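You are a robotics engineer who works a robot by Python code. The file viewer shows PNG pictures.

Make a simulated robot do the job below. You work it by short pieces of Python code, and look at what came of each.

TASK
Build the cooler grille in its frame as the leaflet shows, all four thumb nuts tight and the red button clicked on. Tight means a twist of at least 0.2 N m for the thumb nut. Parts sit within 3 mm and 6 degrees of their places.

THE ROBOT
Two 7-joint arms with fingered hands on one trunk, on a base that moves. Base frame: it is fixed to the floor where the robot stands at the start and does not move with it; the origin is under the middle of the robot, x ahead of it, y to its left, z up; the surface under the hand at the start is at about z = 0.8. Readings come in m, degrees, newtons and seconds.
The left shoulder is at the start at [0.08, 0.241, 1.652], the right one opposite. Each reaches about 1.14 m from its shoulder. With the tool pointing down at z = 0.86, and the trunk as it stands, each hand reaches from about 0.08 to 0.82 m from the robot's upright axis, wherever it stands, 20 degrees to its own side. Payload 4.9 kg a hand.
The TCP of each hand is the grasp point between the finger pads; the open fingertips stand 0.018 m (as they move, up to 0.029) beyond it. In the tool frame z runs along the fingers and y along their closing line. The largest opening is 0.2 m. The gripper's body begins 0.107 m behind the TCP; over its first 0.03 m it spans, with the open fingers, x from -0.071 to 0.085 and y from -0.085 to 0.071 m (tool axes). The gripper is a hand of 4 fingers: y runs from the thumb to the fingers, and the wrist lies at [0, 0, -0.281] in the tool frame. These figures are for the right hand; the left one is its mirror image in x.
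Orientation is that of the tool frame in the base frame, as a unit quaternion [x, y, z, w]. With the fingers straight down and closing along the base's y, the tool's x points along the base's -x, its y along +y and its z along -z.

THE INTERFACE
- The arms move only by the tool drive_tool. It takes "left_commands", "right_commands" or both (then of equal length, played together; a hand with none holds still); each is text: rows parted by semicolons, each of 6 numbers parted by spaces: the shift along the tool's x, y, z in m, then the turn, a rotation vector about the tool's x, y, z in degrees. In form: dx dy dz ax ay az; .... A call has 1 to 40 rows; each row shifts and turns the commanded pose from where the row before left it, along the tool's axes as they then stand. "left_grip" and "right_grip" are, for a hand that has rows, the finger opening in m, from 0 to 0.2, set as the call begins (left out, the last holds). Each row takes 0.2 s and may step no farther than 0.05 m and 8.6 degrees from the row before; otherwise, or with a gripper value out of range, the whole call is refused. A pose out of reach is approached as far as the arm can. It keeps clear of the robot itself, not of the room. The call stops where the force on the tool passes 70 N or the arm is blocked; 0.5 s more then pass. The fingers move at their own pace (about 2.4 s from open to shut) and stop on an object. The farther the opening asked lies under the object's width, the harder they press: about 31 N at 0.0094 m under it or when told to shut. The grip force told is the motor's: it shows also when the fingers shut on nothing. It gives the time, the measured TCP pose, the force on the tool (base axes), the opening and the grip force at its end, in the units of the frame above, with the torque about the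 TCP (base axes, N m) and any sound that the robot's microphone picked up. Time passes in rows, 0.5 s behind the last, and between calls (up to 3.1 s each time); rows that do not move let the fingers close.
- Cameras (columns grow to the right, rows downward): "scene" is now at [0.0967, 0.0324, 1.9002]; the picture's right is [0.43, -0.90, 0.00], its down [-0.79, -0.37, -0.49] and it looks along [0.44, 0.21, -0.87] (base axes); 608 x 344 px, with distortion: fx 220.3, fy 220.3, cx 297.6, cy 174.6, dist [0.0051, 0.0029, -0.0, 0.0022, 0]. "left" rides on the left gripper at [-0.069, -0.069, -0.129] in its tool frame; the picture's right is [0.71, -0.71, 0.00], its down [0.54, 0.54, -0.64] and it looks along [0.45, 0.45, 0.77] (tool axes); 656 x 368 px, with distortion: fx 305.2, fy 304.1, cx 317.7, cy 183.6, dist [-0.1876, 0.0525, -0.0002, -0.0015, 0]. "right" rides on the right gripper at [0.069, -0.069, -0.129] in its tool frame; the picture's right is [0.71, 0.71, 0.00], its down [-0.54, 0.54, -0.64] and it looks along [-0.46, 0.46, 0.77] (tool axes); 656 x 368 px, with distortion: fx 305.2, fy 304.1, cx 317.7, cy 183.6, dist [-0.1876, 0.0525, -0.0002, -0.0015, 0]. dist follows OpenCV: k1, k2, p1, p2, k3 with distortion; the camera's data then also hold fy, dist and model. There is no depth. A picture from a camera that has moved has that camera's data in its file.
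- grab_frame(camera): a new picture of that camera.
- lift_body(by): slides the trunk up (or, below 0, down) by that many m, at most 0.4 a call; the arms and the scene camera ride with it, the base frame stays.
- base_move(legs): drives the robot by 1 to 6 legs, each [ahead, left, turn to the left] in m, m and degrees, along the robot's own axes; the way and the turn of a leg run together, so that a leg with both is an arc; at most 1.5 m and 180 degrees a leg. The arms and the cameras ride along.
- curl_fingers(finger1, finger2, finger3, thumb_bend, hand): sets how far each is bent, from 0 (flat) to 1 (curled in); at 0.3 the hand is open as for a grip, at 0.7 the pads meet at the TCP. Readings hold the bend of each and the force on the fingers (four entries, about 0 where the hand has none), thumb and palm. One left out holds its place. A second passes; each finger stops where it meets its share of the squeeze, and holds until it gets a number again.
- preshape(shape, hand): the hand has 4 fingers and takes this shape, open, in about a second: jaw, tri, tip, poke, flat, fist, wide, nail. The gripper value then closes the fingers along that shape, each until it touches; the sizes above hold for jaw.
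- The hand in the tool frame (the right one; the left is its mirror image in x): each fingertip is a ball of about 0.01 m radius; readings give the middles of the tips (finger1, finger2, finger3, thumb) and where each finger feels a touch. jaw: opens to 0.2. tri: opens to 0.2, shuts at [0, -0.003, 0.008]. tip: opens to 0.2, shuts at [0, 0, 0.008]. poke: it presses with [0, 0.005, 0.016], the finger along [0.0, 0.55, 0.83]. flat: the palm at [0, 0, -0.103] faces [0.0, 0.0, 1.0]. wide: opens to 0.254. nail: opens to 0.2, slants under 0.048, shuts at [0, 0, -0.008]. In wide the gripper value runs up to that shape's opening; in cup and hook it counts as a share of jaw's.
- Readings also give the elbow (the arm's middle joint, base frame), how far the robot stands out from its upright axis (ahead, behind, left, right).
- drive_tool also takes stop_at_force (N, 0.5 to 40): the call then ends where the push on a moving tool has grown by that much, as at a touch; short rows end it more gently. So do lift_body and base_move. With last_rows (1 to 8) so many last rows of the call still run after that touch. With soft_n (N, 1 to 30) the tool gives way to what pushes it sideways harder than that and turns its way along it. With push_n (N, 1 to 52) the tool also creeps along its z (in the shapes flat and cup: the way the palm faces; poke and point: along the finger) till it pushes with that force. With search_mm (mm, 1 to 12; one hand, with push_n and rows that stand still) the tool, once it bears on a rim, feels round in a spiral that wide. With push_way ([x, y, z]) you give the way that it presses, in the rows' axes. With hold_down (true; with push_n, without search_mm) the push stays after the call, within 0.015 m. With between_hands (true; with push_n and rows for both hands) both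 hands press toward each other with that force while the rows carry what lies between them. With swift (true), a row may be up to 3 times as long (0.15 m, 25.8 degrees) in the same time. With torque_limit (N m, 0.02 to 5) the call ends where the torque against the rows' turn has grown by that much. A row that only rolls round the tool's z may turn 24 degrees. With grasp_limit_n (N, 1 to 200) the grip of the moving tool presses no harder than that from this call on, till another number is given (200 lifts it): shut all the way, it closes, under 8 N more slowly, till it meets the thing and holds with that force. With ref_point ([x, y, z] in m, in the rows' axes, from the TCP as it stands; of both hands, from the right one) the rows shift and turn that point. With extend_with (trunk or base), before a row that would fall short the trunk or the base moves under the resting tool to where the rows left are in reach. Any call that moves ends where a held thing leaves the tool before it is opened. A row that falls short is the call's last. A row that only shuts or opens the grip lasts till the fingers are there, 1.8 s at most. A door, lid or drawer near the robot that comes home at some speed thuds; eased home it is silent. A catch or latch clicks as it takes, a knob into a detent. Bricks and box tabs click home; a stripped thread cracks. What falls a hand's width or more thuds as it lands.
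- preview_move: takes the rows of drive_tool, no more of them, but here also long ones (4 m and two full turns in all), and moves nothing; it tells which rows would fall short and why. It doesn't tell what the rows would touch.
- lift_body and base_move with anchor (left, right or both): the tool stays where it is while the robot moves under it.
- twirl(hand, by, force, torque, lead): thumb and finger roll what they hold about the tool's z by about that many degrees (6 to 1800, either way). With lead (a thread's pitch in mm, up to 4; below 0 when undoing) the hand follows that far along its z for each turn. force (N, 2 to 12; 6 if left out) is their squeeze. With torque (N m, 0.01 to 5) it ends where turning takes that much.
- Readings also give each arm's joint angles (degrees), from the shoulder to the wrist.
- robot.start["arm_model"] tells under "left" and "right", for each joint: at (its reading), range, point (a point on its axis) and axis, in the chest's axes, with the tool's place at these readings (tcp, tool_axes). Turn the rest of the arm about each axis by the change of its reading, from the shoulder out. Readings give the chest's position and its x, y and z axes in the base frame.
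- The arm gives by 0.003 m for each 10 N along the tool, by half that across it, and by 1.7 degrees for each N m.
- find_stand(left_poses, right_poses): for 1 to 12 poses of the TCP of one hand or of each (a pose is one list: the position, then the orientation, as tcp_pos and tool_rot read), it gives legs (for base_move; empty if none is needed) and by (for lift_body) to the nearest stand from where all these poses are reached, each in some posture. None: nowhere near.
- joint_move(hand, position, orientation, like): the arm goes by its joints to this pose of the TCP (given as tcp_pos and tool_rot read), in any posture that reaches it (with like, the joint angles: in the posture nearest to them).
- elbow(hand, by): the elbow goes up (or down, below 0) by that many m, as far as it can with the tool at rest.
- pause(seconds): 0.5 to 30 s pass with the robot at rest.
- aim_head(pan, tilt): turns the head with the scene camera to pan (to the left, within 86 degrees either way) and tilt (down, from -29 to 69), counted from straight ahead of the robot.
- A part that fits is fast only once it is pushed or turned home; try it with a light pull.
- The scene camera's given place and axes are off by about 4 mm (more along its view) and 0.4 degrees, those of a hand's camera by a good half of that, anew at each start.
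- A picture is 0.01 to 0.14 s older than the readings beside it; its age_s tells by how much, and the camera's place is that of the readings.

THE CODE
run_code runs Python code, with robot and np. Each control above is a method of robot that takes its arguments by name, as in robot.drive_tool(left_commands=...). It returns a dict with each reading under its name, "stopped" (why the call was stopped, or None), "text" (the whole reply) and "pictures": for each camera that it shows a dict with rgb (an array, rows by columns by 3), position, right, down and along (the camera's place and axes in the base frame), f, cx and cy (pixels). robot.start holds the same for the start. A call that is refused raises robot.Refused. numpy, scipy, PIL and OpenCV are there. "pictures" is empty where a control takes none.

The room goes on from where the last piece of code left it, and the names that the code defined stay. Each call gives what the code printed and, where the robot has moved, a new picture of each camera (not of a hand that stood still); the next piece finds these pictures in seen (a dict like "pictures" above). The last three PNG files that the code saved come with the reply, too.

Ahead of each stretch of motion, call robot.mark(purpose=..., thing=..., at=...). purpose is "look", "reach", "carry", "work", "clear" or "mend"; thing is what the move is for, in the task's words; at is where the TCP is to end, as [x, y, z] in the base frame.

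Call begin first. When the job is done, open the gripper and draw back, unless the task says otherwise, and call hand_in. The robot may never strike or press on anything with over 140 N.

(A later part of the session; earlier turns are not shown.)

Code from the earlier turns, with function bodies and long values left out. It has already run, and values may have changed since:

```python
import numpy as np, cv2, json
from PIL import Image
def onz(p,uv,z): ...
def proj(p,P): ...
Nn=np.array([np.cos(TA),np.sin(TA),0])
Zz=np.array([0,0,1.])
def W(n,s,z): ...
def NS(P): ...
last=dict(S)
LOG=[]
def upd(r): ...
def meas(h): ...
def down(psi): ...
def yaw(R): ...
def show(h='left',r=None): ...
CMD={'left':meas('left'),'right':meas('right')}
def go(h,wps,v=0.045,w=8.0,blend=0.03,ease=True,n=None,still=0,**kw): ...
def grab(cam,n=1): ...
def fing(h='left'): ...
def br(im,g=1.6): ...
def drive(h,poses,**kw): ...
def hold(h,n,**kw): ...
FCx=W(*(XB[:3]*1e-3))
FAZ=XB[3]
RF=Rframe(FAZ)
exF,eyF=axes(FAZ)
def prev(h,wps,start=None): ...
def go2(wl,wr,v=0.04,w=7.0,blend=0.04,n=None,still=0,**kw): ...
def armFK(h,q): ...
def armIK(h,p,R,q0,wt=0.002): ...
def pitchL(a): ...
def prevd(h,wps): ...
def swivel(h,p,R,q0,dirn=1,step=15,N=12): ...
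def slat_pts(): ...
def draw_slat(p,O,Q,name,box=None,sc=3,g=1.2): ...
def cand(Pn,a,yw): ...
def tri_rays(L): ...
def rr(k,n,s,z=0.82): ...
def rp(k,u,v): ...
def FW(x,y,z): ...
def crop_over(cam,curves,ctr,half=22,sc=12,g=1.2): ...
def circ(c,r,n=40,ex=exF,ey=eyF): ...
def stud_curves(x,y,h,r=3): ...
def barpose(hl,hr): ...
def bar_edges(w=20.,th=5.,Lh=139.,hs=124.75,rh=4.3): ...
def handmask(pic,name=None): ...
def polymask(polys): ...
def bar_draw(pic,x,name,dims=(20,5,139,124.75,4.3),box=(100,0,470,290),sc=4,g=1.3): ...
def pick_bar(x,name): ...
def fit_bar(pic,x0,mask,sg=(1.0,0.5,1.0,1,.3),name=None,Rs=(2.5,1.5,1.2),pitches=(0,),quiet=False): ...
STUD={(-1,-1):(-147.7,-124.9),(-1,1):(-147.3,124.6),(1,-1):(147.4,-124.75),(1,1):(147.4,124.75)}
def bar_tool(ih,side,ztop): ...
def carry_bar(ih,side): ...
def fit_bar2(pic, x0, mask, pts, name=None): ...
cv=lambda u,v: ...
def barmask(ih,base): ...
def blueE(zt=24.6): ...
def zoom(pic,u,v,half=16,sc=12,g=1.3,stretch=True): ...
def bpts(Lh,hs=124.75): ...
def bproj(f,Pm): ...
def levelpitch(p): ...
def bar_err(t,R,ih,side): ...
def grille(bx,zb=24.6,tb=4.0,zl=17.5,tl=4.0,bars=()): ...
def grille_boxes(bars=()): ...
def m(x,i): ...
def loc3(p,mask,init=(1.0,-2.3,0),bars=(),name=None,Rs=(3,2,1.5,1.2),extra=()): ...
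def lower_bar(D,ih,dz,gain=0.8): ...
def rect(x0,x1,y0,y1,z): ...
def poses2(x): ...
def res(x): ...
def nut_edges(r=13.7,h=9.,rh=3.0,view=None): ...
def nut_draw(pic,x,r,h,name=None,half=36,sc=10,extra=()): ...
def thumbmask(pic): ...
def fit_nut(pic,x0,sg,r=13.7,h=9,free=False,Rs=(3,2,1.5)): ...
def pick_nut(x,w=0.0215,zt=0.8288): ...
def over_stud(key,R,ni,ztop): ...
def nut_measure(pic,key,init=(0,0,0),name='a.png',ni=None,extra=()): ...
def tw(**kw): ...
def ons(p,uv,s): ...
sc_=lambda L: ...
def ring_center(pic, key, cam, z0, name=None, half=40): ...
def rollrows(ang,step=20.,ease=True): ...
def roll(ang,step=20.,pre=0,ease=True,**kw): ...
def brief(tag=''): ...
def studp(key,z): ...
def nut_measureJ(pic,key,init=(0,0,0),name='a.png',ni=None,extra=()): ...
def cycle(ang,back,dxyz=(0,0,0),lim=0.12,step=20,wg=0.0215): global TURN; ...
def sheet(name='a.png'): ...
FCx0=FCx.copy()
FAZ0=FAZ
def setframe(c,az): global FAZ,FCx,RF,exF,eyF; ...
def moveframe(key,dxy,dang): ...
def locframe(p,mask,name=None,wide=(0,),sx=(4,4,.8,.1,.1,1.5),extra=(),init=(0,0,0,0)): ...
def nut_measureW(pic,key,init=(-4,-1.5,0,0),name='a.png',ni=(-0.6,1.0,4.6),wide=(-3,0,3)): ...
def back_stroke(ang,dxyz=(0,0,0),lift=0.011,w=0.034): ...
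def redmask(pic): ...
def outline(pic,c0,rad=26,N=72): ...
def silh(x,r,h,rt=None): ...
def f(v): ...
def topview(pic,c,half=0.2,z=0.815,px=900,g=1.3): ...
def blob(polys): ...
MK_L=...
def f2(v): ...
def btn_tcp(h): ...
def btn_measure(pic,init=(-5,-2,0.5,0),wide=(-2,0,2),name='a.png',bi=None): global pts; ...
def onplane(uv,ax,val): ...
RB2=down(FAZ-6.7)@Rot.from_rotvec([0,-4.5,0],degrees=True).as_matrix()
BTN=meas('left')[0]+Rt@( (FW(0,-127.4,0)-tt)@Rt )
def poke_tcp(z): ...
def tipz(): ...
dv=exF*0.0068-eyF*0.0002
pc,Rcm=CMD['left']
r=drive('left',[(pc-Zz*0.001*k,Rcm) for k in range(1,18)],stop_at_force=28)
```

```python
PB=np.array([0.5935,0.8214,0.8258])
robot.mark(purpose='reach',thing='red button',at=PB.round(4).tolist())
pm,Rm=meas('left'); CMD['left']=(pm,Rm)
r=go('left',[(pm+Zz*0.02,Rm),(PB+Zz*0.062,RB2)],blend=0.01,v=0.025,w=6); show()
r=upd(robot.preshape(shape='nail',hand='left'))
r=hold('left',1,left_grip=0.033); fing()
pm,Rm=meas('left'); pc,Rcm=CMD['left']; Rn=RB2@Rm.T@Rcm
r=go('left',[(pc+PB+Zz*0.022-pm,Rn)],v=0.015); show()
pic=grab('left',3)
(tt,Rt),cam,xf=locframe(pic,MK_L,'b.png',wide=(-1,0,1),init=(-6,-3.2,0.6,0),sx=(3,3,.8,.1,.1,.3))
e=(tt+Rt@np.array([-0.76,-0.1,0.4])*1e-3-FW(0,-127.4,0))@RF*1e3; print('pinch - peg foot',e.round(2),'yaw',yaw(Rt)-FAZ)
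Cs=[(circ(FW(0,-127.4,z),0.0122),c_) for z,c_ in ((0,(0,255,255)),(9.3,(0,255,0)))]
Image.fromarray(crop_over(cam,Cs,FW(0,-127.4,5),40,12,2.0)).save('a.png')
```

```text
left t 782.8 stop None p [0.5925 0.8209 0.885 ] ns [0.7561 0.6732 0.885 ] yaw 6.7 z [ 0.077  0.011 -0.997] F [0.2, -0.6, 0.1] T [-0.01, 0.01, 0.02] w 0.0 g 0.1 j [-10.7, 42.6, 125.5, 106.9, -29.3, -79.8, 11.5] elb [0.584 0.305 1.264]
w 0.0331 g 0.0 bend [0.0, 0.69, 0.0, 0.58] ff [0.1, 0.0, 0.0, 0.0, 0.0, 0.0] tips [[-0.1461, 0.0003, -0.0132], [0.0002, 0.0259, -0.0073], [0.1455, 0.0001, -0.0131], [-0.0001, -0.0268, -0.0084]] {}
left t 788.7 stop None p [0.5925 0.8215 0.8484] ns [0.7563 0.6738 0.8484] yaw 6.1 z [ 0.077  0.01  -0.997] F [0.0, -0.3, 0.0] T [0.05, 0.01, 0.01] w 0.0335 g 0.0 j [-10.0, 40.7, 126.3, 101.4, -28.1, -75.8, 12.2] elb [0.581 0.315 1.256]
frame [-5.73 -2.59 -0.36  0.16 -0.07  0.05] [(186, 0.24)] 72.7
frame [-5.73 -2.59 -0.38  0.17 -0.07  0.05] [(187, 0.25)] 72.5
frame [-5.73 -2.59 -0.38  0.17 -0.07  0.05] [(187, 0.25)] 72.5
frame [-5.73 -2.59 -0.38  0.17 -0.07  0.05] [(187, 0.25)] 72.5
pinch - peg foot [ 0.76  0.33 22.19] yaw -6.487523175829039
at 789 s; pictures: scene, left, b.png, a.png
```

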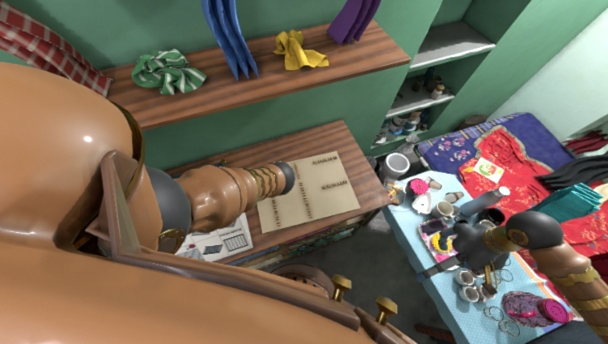

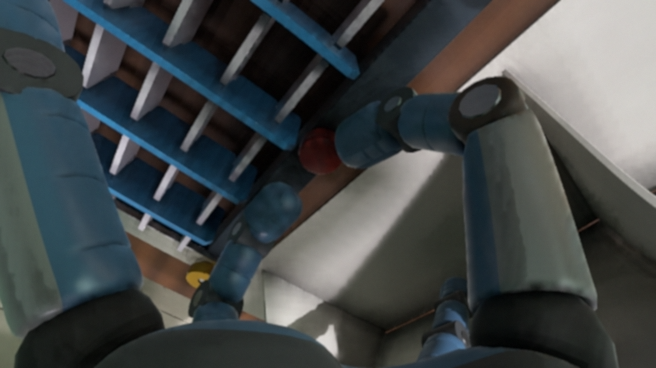

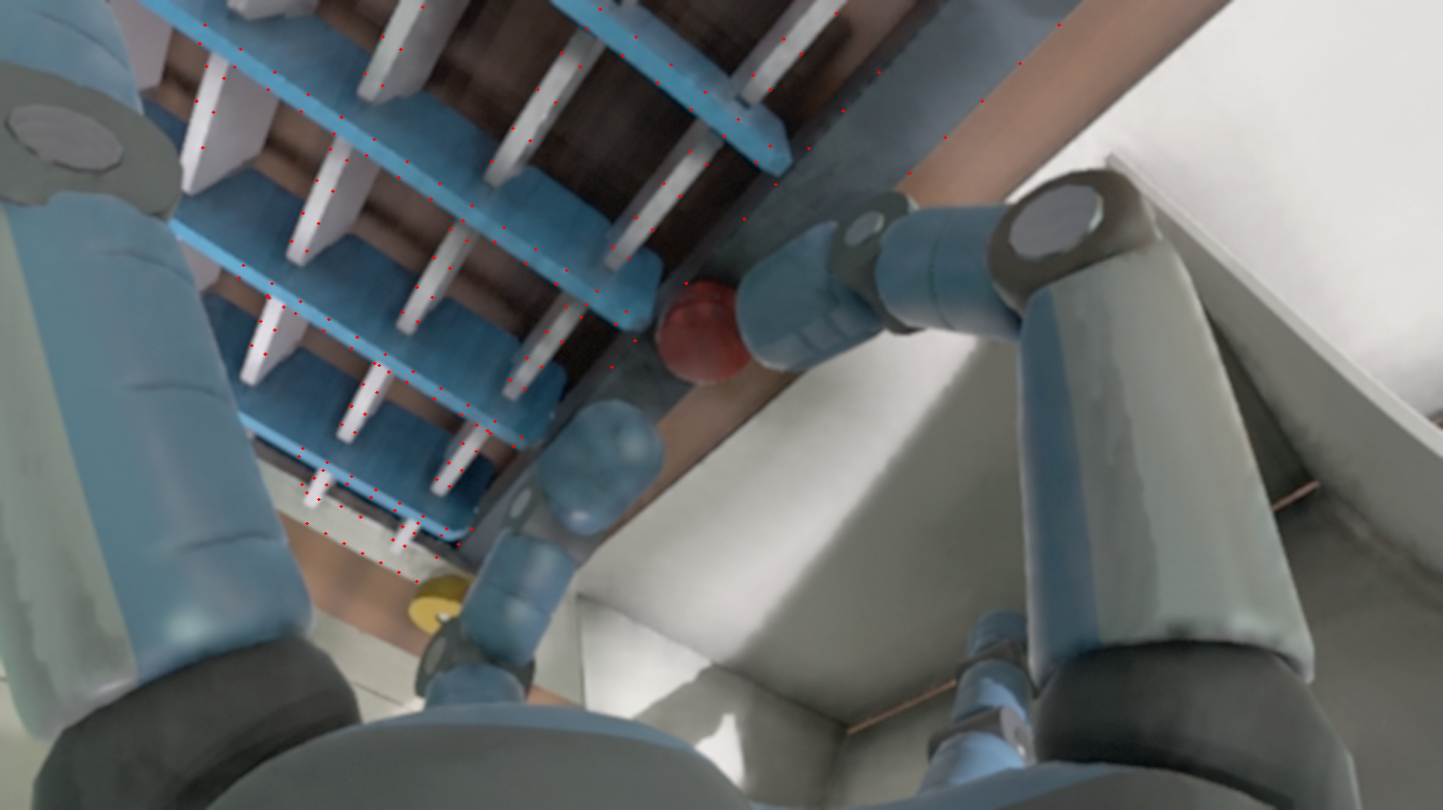

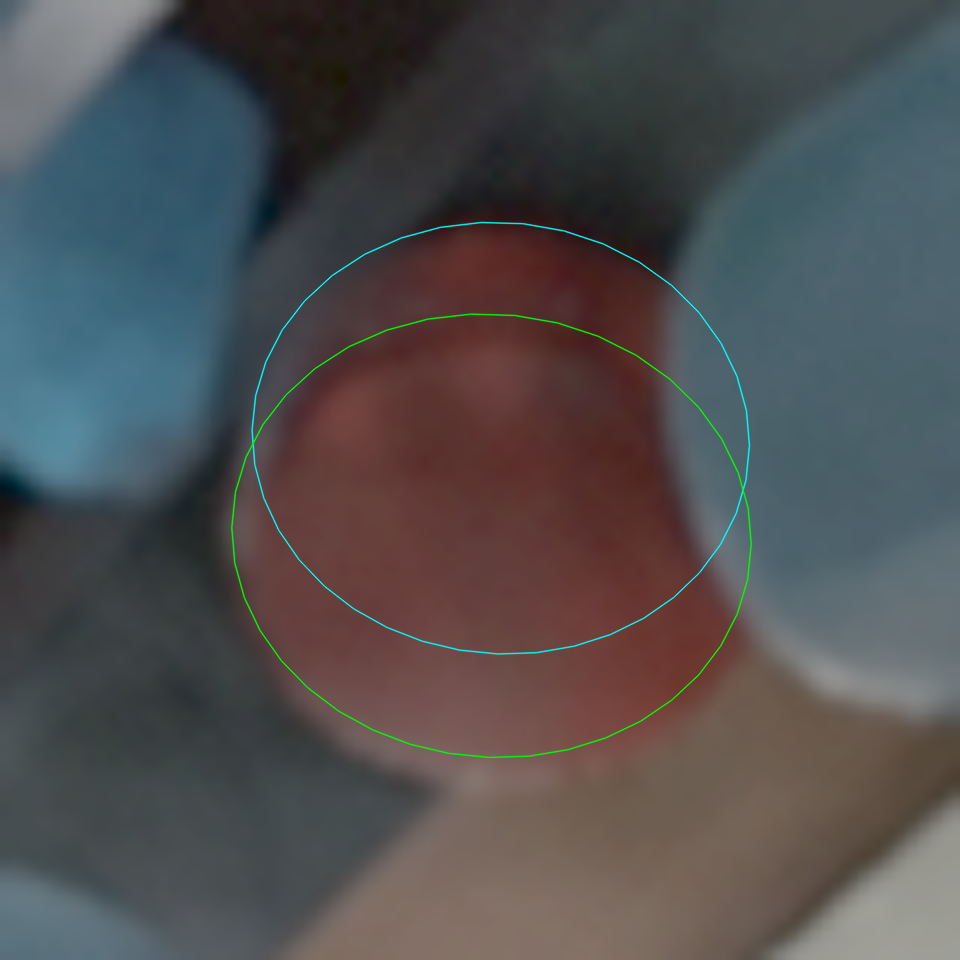

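```python
pc,Rcm=CMD['left']; dv=(-0.8*exF-0.4*eyF)*1e-3
poses=[(pc+dv*min(1,k/2)-Zz*z*1e-3,Rcm) for k,z in enumerate([4,8,12,16,18.5,20,21,22,23,24],1)]
r=drive('left',poses,stop_at_force=2.5); show(); fing()
assert meas('left')[0][2]<0.828
robot.mark(purpose='work',thing='red button (light pull)',at=(meas('left')[0]+Zz*0.003).round(4).tolist())
r=hold('left',7,left_grip=0.018,grasp_limit_n=4.5,still=0) if False else hold('left',7,left_grip=0.018,grasp_limit_n=4.5); show(); fing(); print(last.get('left_mean force'),LOG[-1].get('heard'))
picP0=grab('left',3)
```

```text
left t 791.3 stop stopped in row 10 (left hand): the force on the tool changed by as much as was asked; the commanded pose now lies on the row's line, as far along as the tool got p [0.5926 0.8213 0.8262] ns [0.7563 0.6736 0.8262] yaw 6.1 z [ 0.077  0.012 -0.997] F [0.0, 0.5, 0.2] T [0.01, 0.0, -0.01] w 0.0337 g 0.1 j [-9.6, 39.6, 126.8, 98.2, -27.4, -73.3, 12.7] elb [0.576 0.322 1.251]
w 0.0337 g 0.1 bend [0.0, 0.69, 0.0, 0.58] ff [0.0, 0.1, 0.0, 0.0, 0.1, 0.0] tips [[-0.1461, 0.0003, -0.0132], [0.0002, 0.0259, -0.0073], [0.1455, 0.0001, -0.0131], [-0.0001, -0.0268, -0.0084]] {}
left t 793.2 stop None p [0.5931 0.8212 0.8267] ns [0.7568 0.6734 0.8267] yaw 6.2 z [ 0.083  0.013 -0.996] F [1.5, -0.8, 1.4] T [0.01, -0.19, -0.01] w 0.0213 g 4.3 j [-9.7, 39.6, 127.0, 98.3, -27.0, -73.3, 12.5] elb [0.578 0.324 1.25 ]
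w 0.0213 g 4.3 bend [0.11, 0.72, 0.19, 0.6] ff [2.3, 3.1, 0.1, 0.1, 3.5, 0.0] tips [[-0.1359, 0.0007, -0.0054], [-0.0006, 0.019, -0.008], [0.1262, 0.0006, 0.0009], [0.0, -0.02, -0.0075]] {'left_touch': [[-0.1276, -0.0001, -0.0022], [0.0002, 0.0119, -0.0071], None, [-0.0002, -0.0119, -0.0075]]}
[0.34, -0.42, 1.06] None
at 793 s; pictures: scene, left
```

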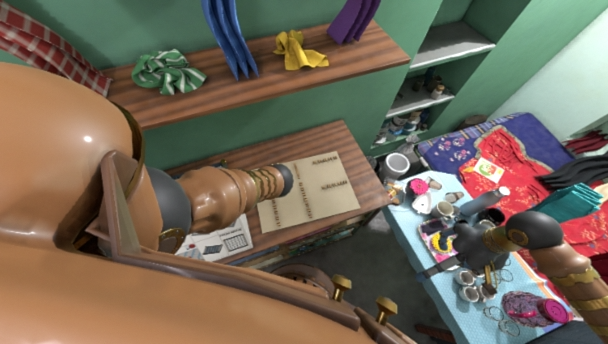

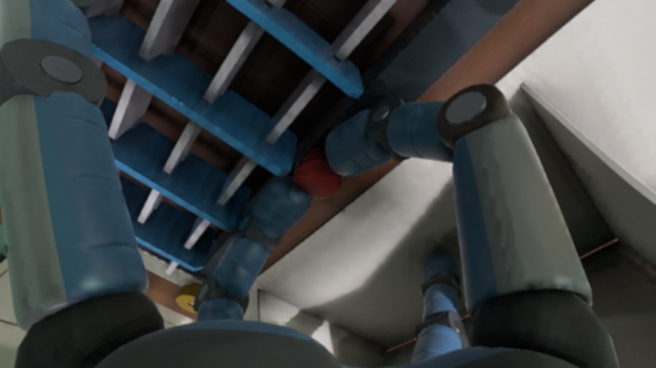

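```python
pc,Rcm=CMD['left']; z0=meas('left')[0][2]
r=drive('left',[(pc+Zz*z*1e-3,Rcm) for z in (0.8,1.6,2.4,3.0,3.0,3.0)]); show(); fing(); print('mean',last.get('left_mean force'),LOG[-1].get('heard'),'rise',meas('left')[0][2]-z0)
picP1=grab('left',3)
Image.fromarray(np.hstack([cv2.resize(br(p_['rgb'],2.2)[125:215,265:365],None,fx=7,fy=7,interpolation=cv2.INTER_CUBIC) for p_ in (picP0,picP1)])).save('a.png')
```

```text
left t 794.5 stop None p [0.5939 0.8219 0.8278] ns [0.7577 0.6739 0.8278] yaw 6.1 z [ 0.079  0.01  -0.997] F [4.0, 0.6, -1.2] T [0.02, -0.05, 0.02] w 0.0211 g 4.7 j [-9.7, 39.7, 126.8, 98.5, -27.3, -73.6, 12.6] elb [0.578 0.324 1.25 ]
w 0.0211 g 4.7 bend [0.13, 0.72, 0.21, 0.6] ff [4.4, 2.5, 0.0, 0.1, 2.8, 0.0] tips [[-0.1345, -0.0002, -0.0043], [-0.0006, 0.019, -0.008], [0.1238, -0.0002, 0.0025], [0.0, -0.02, -0.0075]] {'left_touch': [[-0.1266, 0.0003, -0.003], [0.0007, 0.0122, -0.0063], None, [0.0002, -0.0123, -0.0069]]}
mean [3.66, 0.26, -1.22] None rise 0.0010999999999999899
at 795 s; pictures: scene, a.png
```

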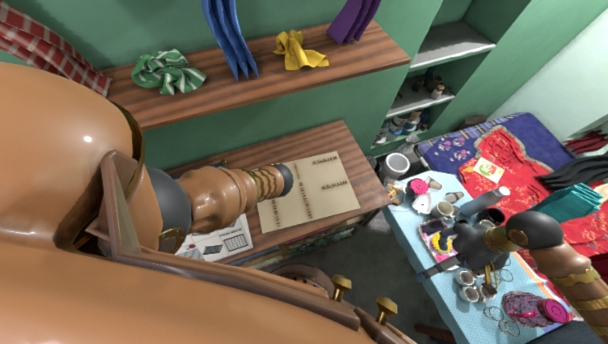

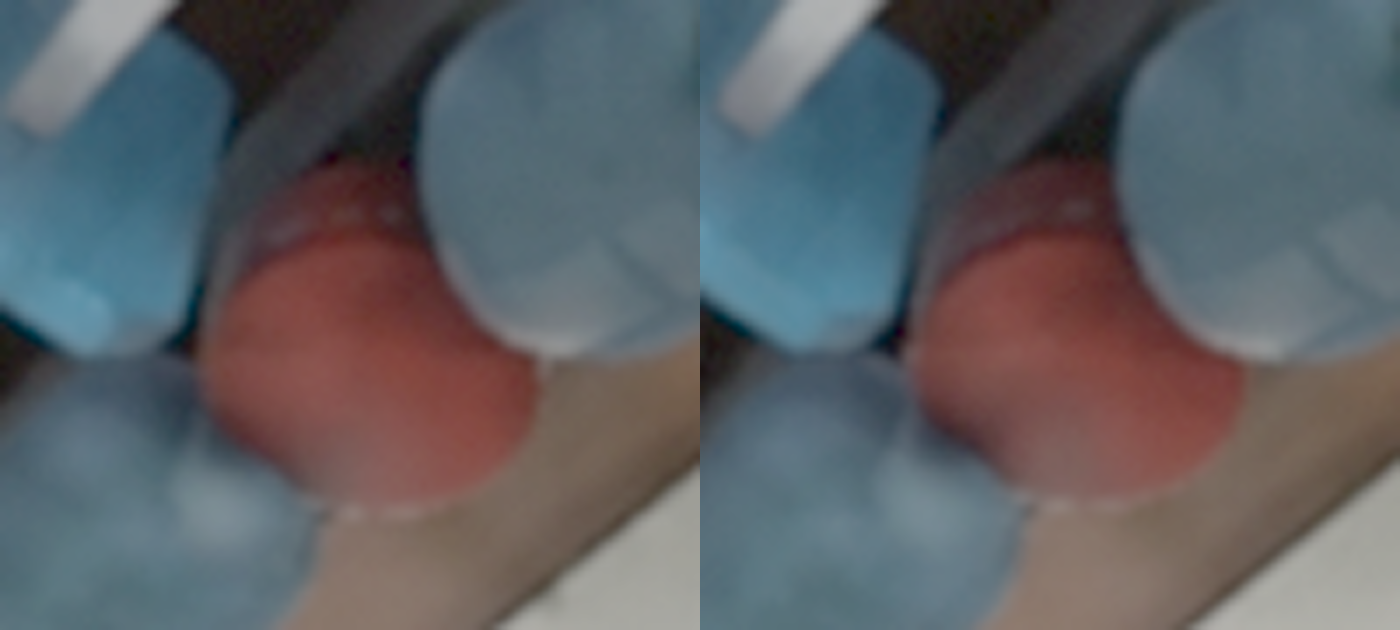

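```python
pc,Rcm=CMD['left']
r=drive('left',[(pc+Zz*z*1e-3+Nn*0.0003,Rcm) for z in (1,2,3,4,5,5,5)]); show(); fing(); print('mean',last.get('left_mean force'),LOG[-1].get('heard'),'rise',meas('left')[0][2]-z0)
picP2=grab('left',3)
Image.fromarray(np.hstack([cv2.resize(br(p_['rgb'],2.2)[125:215,265:365],None,fx=7,fy=7,interpolation=cv2.INTER_CUBIC) for p_ in (picP0,picP2)])).save('a.png')
```

```text
left t 796.0 stop None p [0.5943 0.8208 0.8322] ns [0.7579 0.6727 0.8322] yaw 6.2 z [ 0.083  0.013 -0.996] F [2.9, 1.9, -0.7] T [-0.01, -0.23, 0.07] w 0.0202 g 4.0 j [-9.9, 40.1, 126.8, 99.4, -27.3, -74.1, 12.5] elb [0.577 0.317 1.253]
w 0.0202 g 4.0 bend [0.15, 0.72, 0.21, 0.61] ff [3.4, 3.8, 0.0, 0.0, 1.3, 0.0] tips [[-0.1322, 0.0014, -0.0022], [-0.0004, 0.0193, -0.0082], [0.1238, -0.0002, 0.0025], [0.0002, -0.0191, -0.0085]] {'left_touch': [[-0.1265, 0.0001, 0.0039], [0.0012, 0.0121, 0.0001], None, [0.0008, -0.0125, -0.0001]]}
mean [2.75, 1.48, -0.86] None rise 0.00550000000000006
at 796 s; pictures: scene, left, a.png
```

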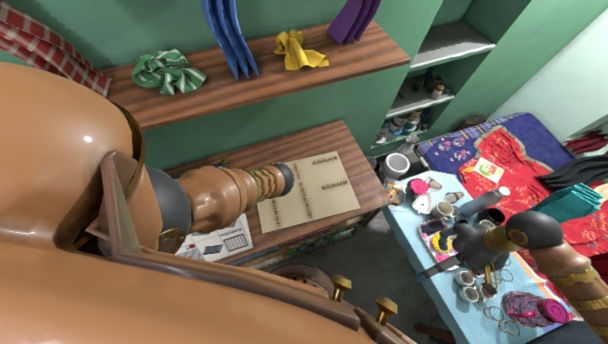

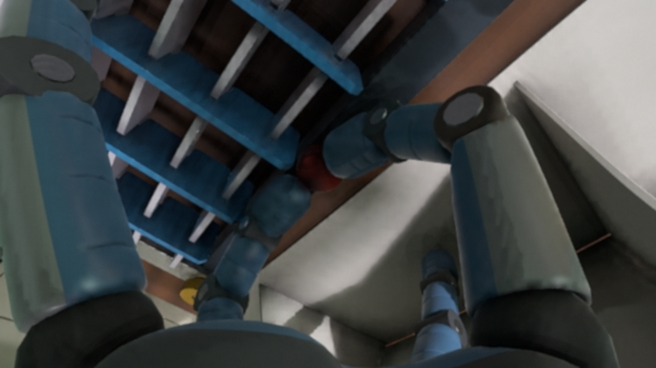

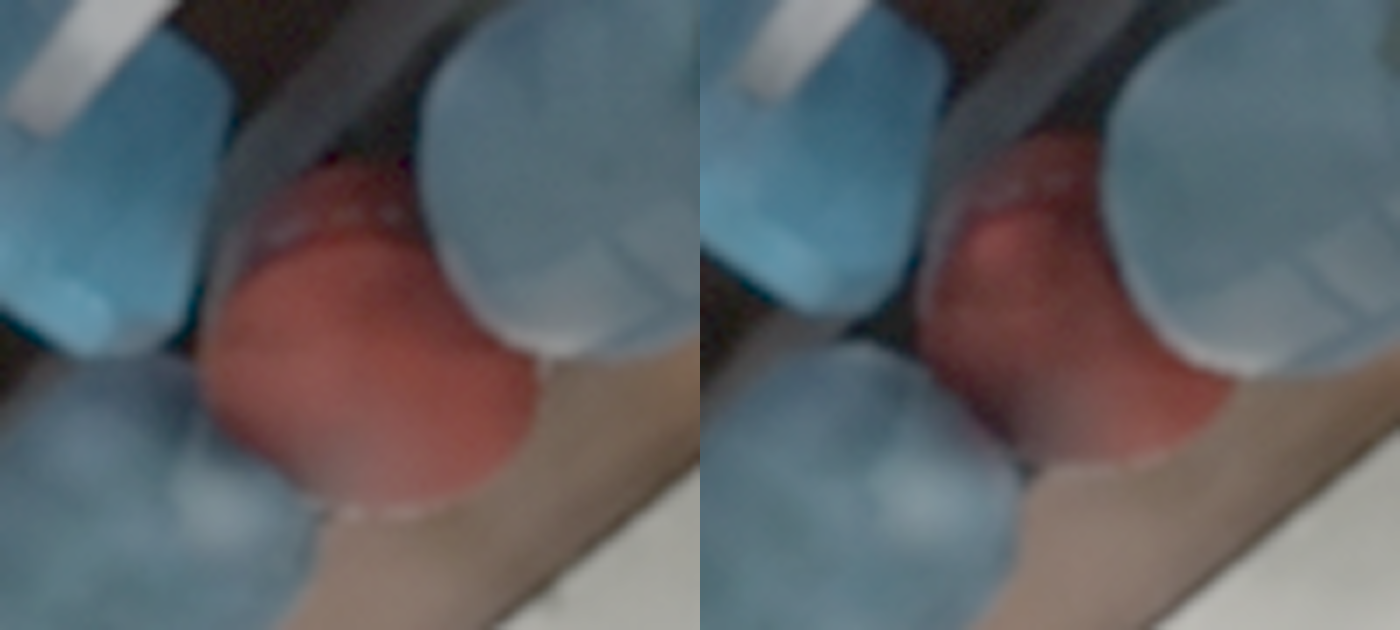

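```python
endp=W(0.87,0.62,0.975)
robot.mark(purpose='clear',thing='red button',at=endp.round(4).tolist())
pc,Rcm=CMD['left']
r=drive('left',[(pc,Rcm),(pc+Zz*0.002,Rcm),(pc+Zz*0.008,Rcm),(pc+Zz*0.02,Rcm),(pc+Zz*0.036,Rcm)],left_grip=0.036,grasp_limit_n=200); show(); fing(); print(LOG[-1].get('heard'))
assert not r['stopped']
pm,Rm=meas('left'); CMD['left']=(pm,Rm)
r=go('left',[(pm+Zz*0.02+Nn*0.03,Rm),(endp,down(0))],blend=0.02,left_grip=0.09); show(); print(LOG[-1].get('heard'))
picF=grab('left',4); Image.fromarray(br(picF['rgb'],1.3)).resize((1640,920),Image.BICUBIC).save('a.png')
```

```text
left t 798.3 stop None p [0.5944 0.8206 0.8713] ns [0.7579 0.6725 0.8713] yaw 6.1 z [ 0.077  0.012 -0.997] F [0.1, 0.2, -0.8] T [-0.02, 0.02, 0.06] w 0.0363 g 0.1 j [-10.7, 41.8, 125.9, 104.8, -28.8, -78.2, 11.7] elb [0.581 0.308 1.262]
w 0.0363 g 0.1 bend [0.0, 0.69, 0.0, 0.58] ff [0.0, 0.0, 0.1, 0.0, 0.0, 0.1] tips [[-0.1468, 0.0005, -0.0125], [-0.0001, 0.0278, -0.0082], [0.1458, 0.0001, -0.013], [0.0006, -0.0279, -0.0073]] {}
None
left t 799.9 stop None p [0.7142 0.795  0.9742] ns [0.8693 0.6216 0.9742] yaw -0.1 z [-0.004  0.002 -1.   ] F [-0.6, -0.3, 0.4] T [-0.01, 0.02, 0.0] w 0.0896 g 0.1 j [-6.8, 48.0, 106.1, 103.4, -45.7, -87.5, 18.9] elb [0.628 0.287 1.303]
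None
at 800 s; pictures: scene, left, a.png
```

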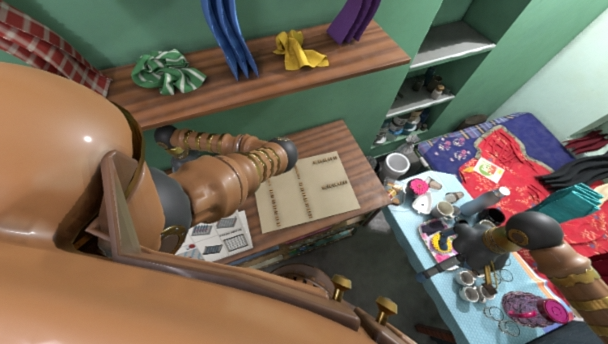

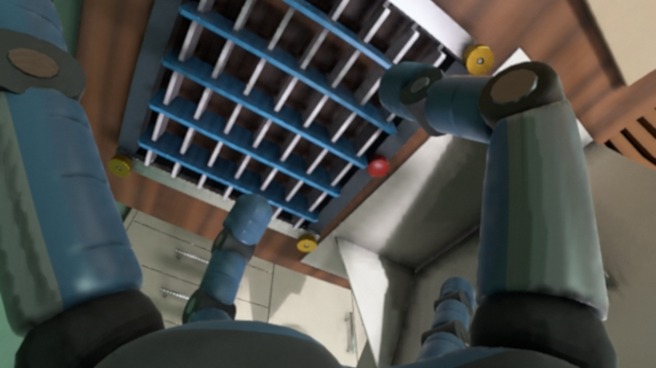

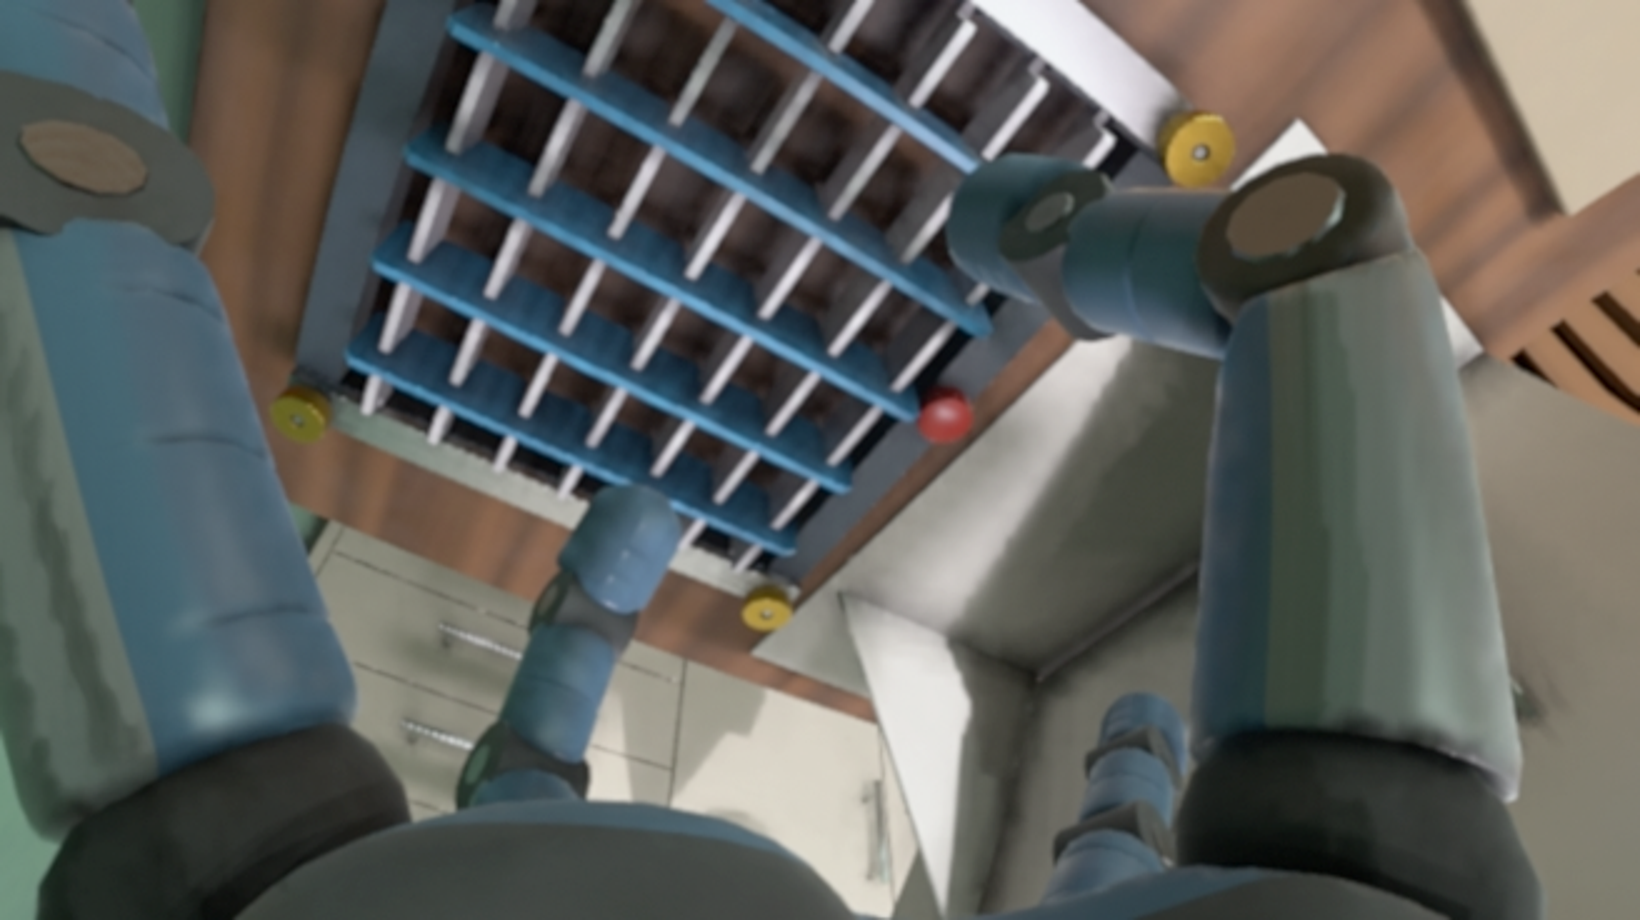

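```python
MK_F=blob([[(0,0),(200,0),(220,220),(370,700),(420,790),(900,820),(1550,920),(0,920)],[(600,480),(680,490),(680,560),(600,800),(455,800),(530,590)],[(945,170),(1030,150),(1110,180),(1330,145),(1420,250),(1550,920),(1020,920),(1110,690),(1200,690),(1230,360),(1080,345),(950,260)]])
(tt,Rt),cam,xf=locframe(picF,MK_F,None,wide=(-2,0,2),init=(-6,-3,0.5,0),sx=(3,3,1.5,.2,.2,.3))
sc_=2.5; im=cv2.resize(br(picF['rgb'],1.3),None,fx=sc_,fy=sc_,interpolation=cv2.INTER_CUBIC)
def poly(im,pic_,P,c,sc):
    uv=np.asarray(proj(pic_,np.array(P))); q=((uv+.5)*sc-.5)*16; cv2.polylines(im,[q.astype(np.int32)],False,c,1,cv2.LINE_AA,4)
for j in range(-3,4): poly(im,cam,[FW(x_,j*32,17.5) for x_ in np.linspace(-131,131,20)],(255,0,0),sc_)
for i in range(-2,3): poly(im,cam,[FW(i*48,y_,25.8) for y_ in np.linspace(-109,109,20)],(255,255,0),sc_)
for k in STUD: poly(im,cam,circ(FW(*STUD[k],20),0.013),(255,0,255),sc_)
poly(im,cam,circ(FW(0,-127.4,9),0.012),(0,255,0),sc_)
Image.fromarray(im[:700,220:1320]).resize((1650,1050),Image.BICUBIC).save('a.png')
ps=robot.start['pictures']['scene']; sc_=5; im=cv2.resize(br(ps['rgb'],1.2),None,fx=sc_,fy=sc_,interpolation=cv2.INTER_CUBIC)
def outl(c,az):
    a=np.radians(az); ey=np.array([np.cos(a),np.sin(a),0]); ex=np.array([-np.sin(a),np.cos(a),0]); C=[(158.5,138.4),(158.5,-138.4),(-158.5,-138.4),(-158.5,138.4),(158.5,138.4)]
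    return np.vstack([np.linspace(c+(ex*A[0]+ey*A[1])*1e-3,c+(ex*B[0]+ey*B[1])*1e-3,10) for A,B in zip(C[:-1],C[1:])])
poly(im,ps,outl(FCx0,FAZ0),(0,255,0),sc_); poly(im,ps,outl(FCx,FAZ),(255,0,0),sc_)
uv=np.asarray(proj(ps,FCx0[None]))[0]*sc_; u0,v0=int(max(0,uv[0]-400)),int(max(0,uv[1]-300)); Image.fromarray(im[v0:v0+600,u0:u0+800]).resize((1400,1050),Image.BICUBIC).save('b.png')
print(np.linalg.norm(FCx-FCx0),FAZ-FAZ0)
```

```text
frame [-6.51 -3.25  0.51  0.31 -0.25  0.03] [(596, 0.35)] 204.9
frame [-6.5  -3.25  0.51  0.31 -0.25  0.03] [(596, 0.35)] 204.9
frame [-6.51 -3.25  0.51  0.3  -0.25  0.03] [(596, 0.35)] 204.9
frame [-6.5  -3.24  0.51  0.3  -0.25  0.03] [(596, 0.35)] 204.9
0.03776374155684683 -1.4300000000000033
at 800 s; pictures: a.png, b.png
```

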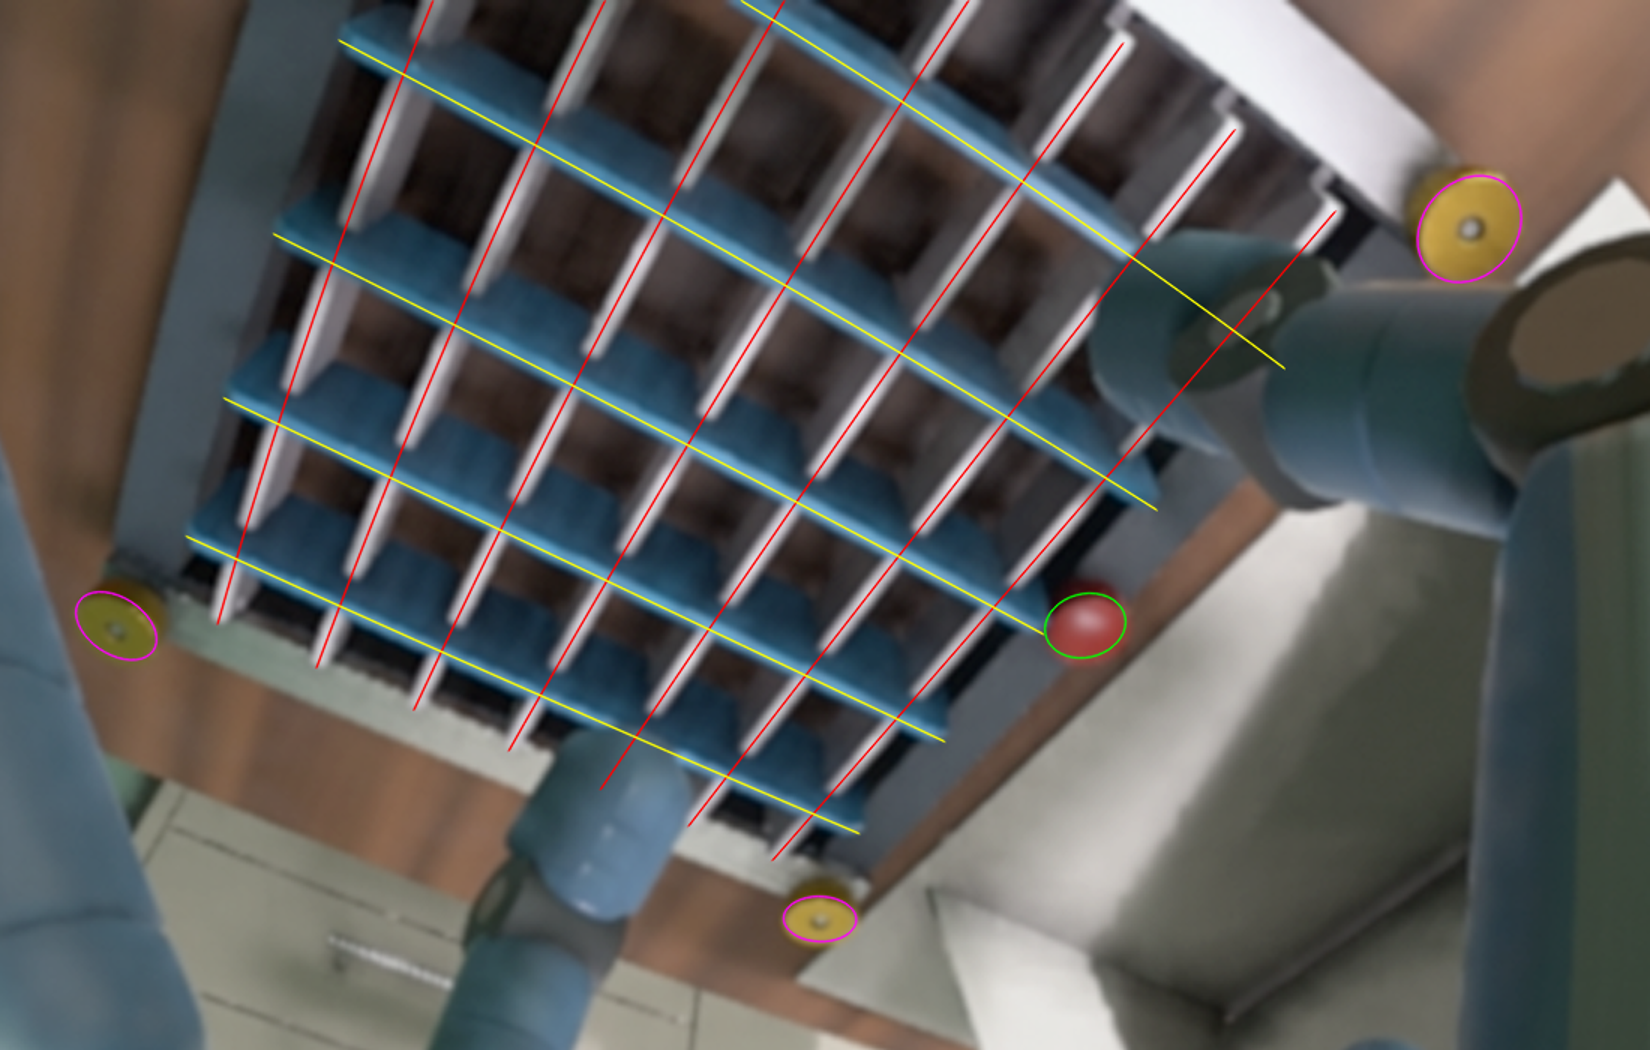

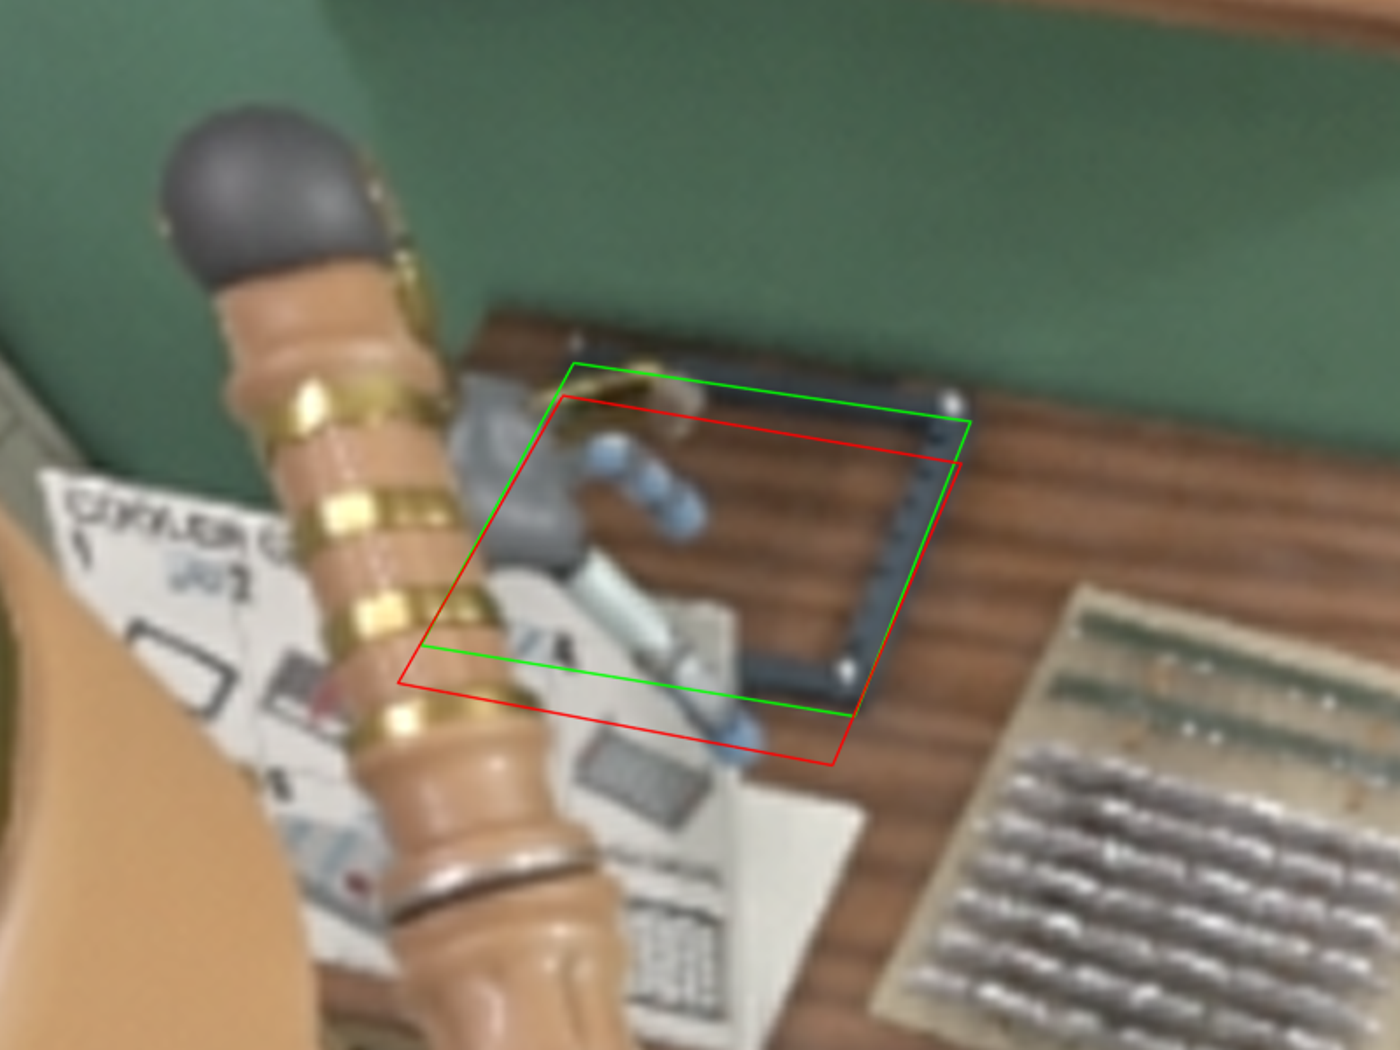

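```python
Image.fromarray(np.hstack([np.array(zoom(picF,519,52,16,14)),np.array(zoom(picF,626,82,16,14))])).save('a.png')
sc_=5; im=cv2.resize(br(ps['rgb'],1.2),None,fx=sc_,fy=sc_,interpolation=cv2.INTER_CUBIC)
def crop2px(x,y): return ((u0+x/1.75+.5)/5-.5,(v0+y/1.75+.5)/5-.5)
zt=FCx[2]-0.026
marks_now={'stand corner':onz(cam,(519.3,47.3),zt+0.003),'mat corner':onz(cam,(626.5,86),0.8094+0.002)}
for k,P in marks_now.items(): print('now',k,NS(P).round(4))
for k,xy,z in [('stand corner',(866,806),zt+0.003),('mat corner',(872,1005),0.8114),('stud BR top',(953,403),FCx[2]+0.017),('stud FR top',(847,668),FCx[2]+0.017),('stud BL top',(577,341),FCx[2]+0.017),('table BL corner',(492,310),zt),('table back edge',(1300,440),zt)]:
    print('start',k,NS(onz(ps,crop2px(*xy),z)).round(4))
print('studs now',[(k,NS(FW(*STUD[k],0)).round(4)) for k in STUD])
print('table back edge now',NS(onz(cam,(76.5,48),zt)).round(4),NS(onz(cam,(82,5),zt)).round(4))
```

```text
now stand corner [0.7029 0.4864 0.8034]
now mat corner [0.5635 0.4336 0.8114]
start stand corner [0.7277 0.4909 0.8034]
start mat corner [0.5812 0.432  0.8114]
start stud BR top [1.0584 0.5328 0.8434]
start stud FR top [0.8084 0.5245 0.8434]
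start stud BL top [1.0556 0.8328 0.8434]
start table BL corner [1.1113 0.9469 0.8004]
start table back edge [1.1196 0.2825 0.8004]
studs now [((-1, -1), array([0.7543, 0.5255, 0.8264])), ((-1, 1), array([1.0038, 0.5276, 0.8264])), ((1, -1), array([0.7526, 0.8206, 0.8264])), ((1, 1), array([1.002 , 0.8223, 0.8264]))]
table back edge now [1.0906 0.7331 0.8004] [1.0903 0.6859 0.8004]
at 800 s; pictures: a.png
```

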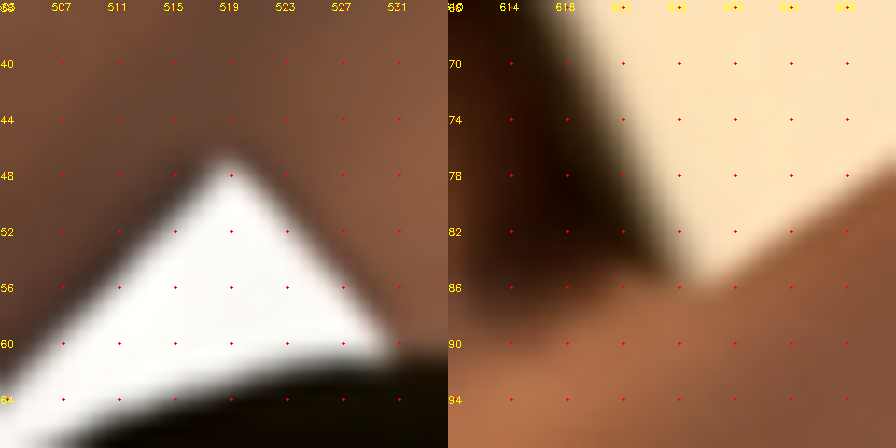

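```python
endp=W(0.66,0.20,1.02)
robot.mark(purpose='clear',thing='cooler grille',at=endp.round(4).tolist())
pm,Rm=meas('left'); CMD['left']=(pm,Rm)
wps=[(W(0.86,0.36,0.99),down(-15)),(endp,down(-35))]
print(prevd('left',wps))
r=go('left',wps,blend=0.08,left_grip=0.10); show(); print(LOG[-1].get('heard'))
scF=grab('scene',4)
Image.fromarray(br(scF['rgb'],1.2)[110:290,130:400]).resize((1350,900),Image.BICUBIC).save('a.png')
print([(L.get('time_s'),L.get('heard')) for L in LOG if L.get('heard')])
```

```text
(14, 'every row is in reach')
left t 803.5 stop None p [0.5989 0.3365 1.0186] ns [0.6575 0.1989 1.0186] yaw -34.9 z [ 0.006  0.    -1.   ] F [0.7, -0.2, 0.0] T [-0.01, -0.01, 0.0] w 0.0992 g 0.0 j [-69.6, 66.0, 119.9, 118.1, -53.7, -77.6, 29.0] elb [0.259 0.142 1.41 ]
None
[(235.9, 'thud'), (768.0, 'snap')]
at 804 s; pictures: scene, left, a.png
```

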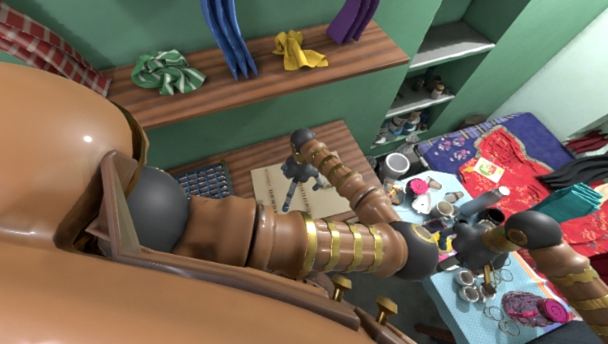

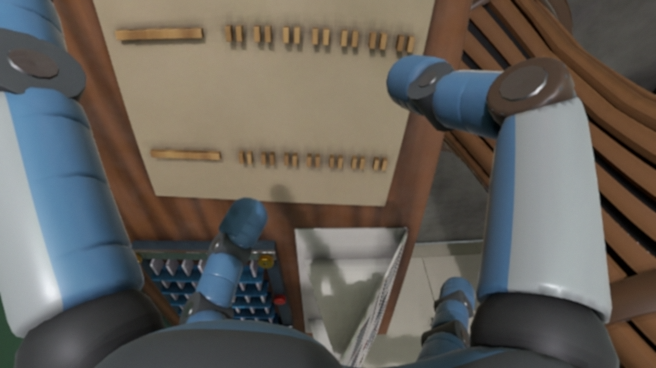

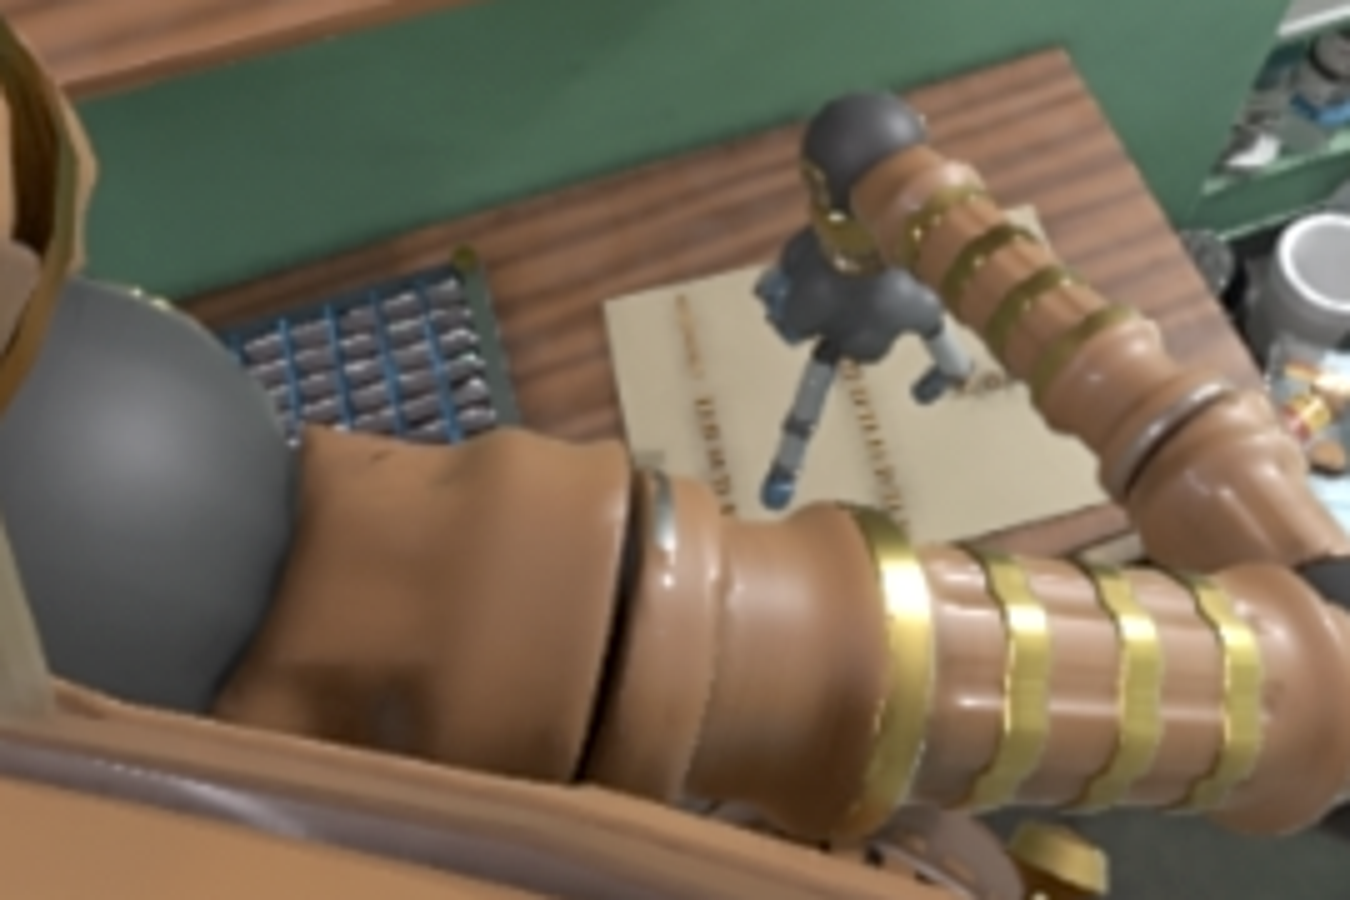

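Request:
hand_in()

```text
Handed in.
```

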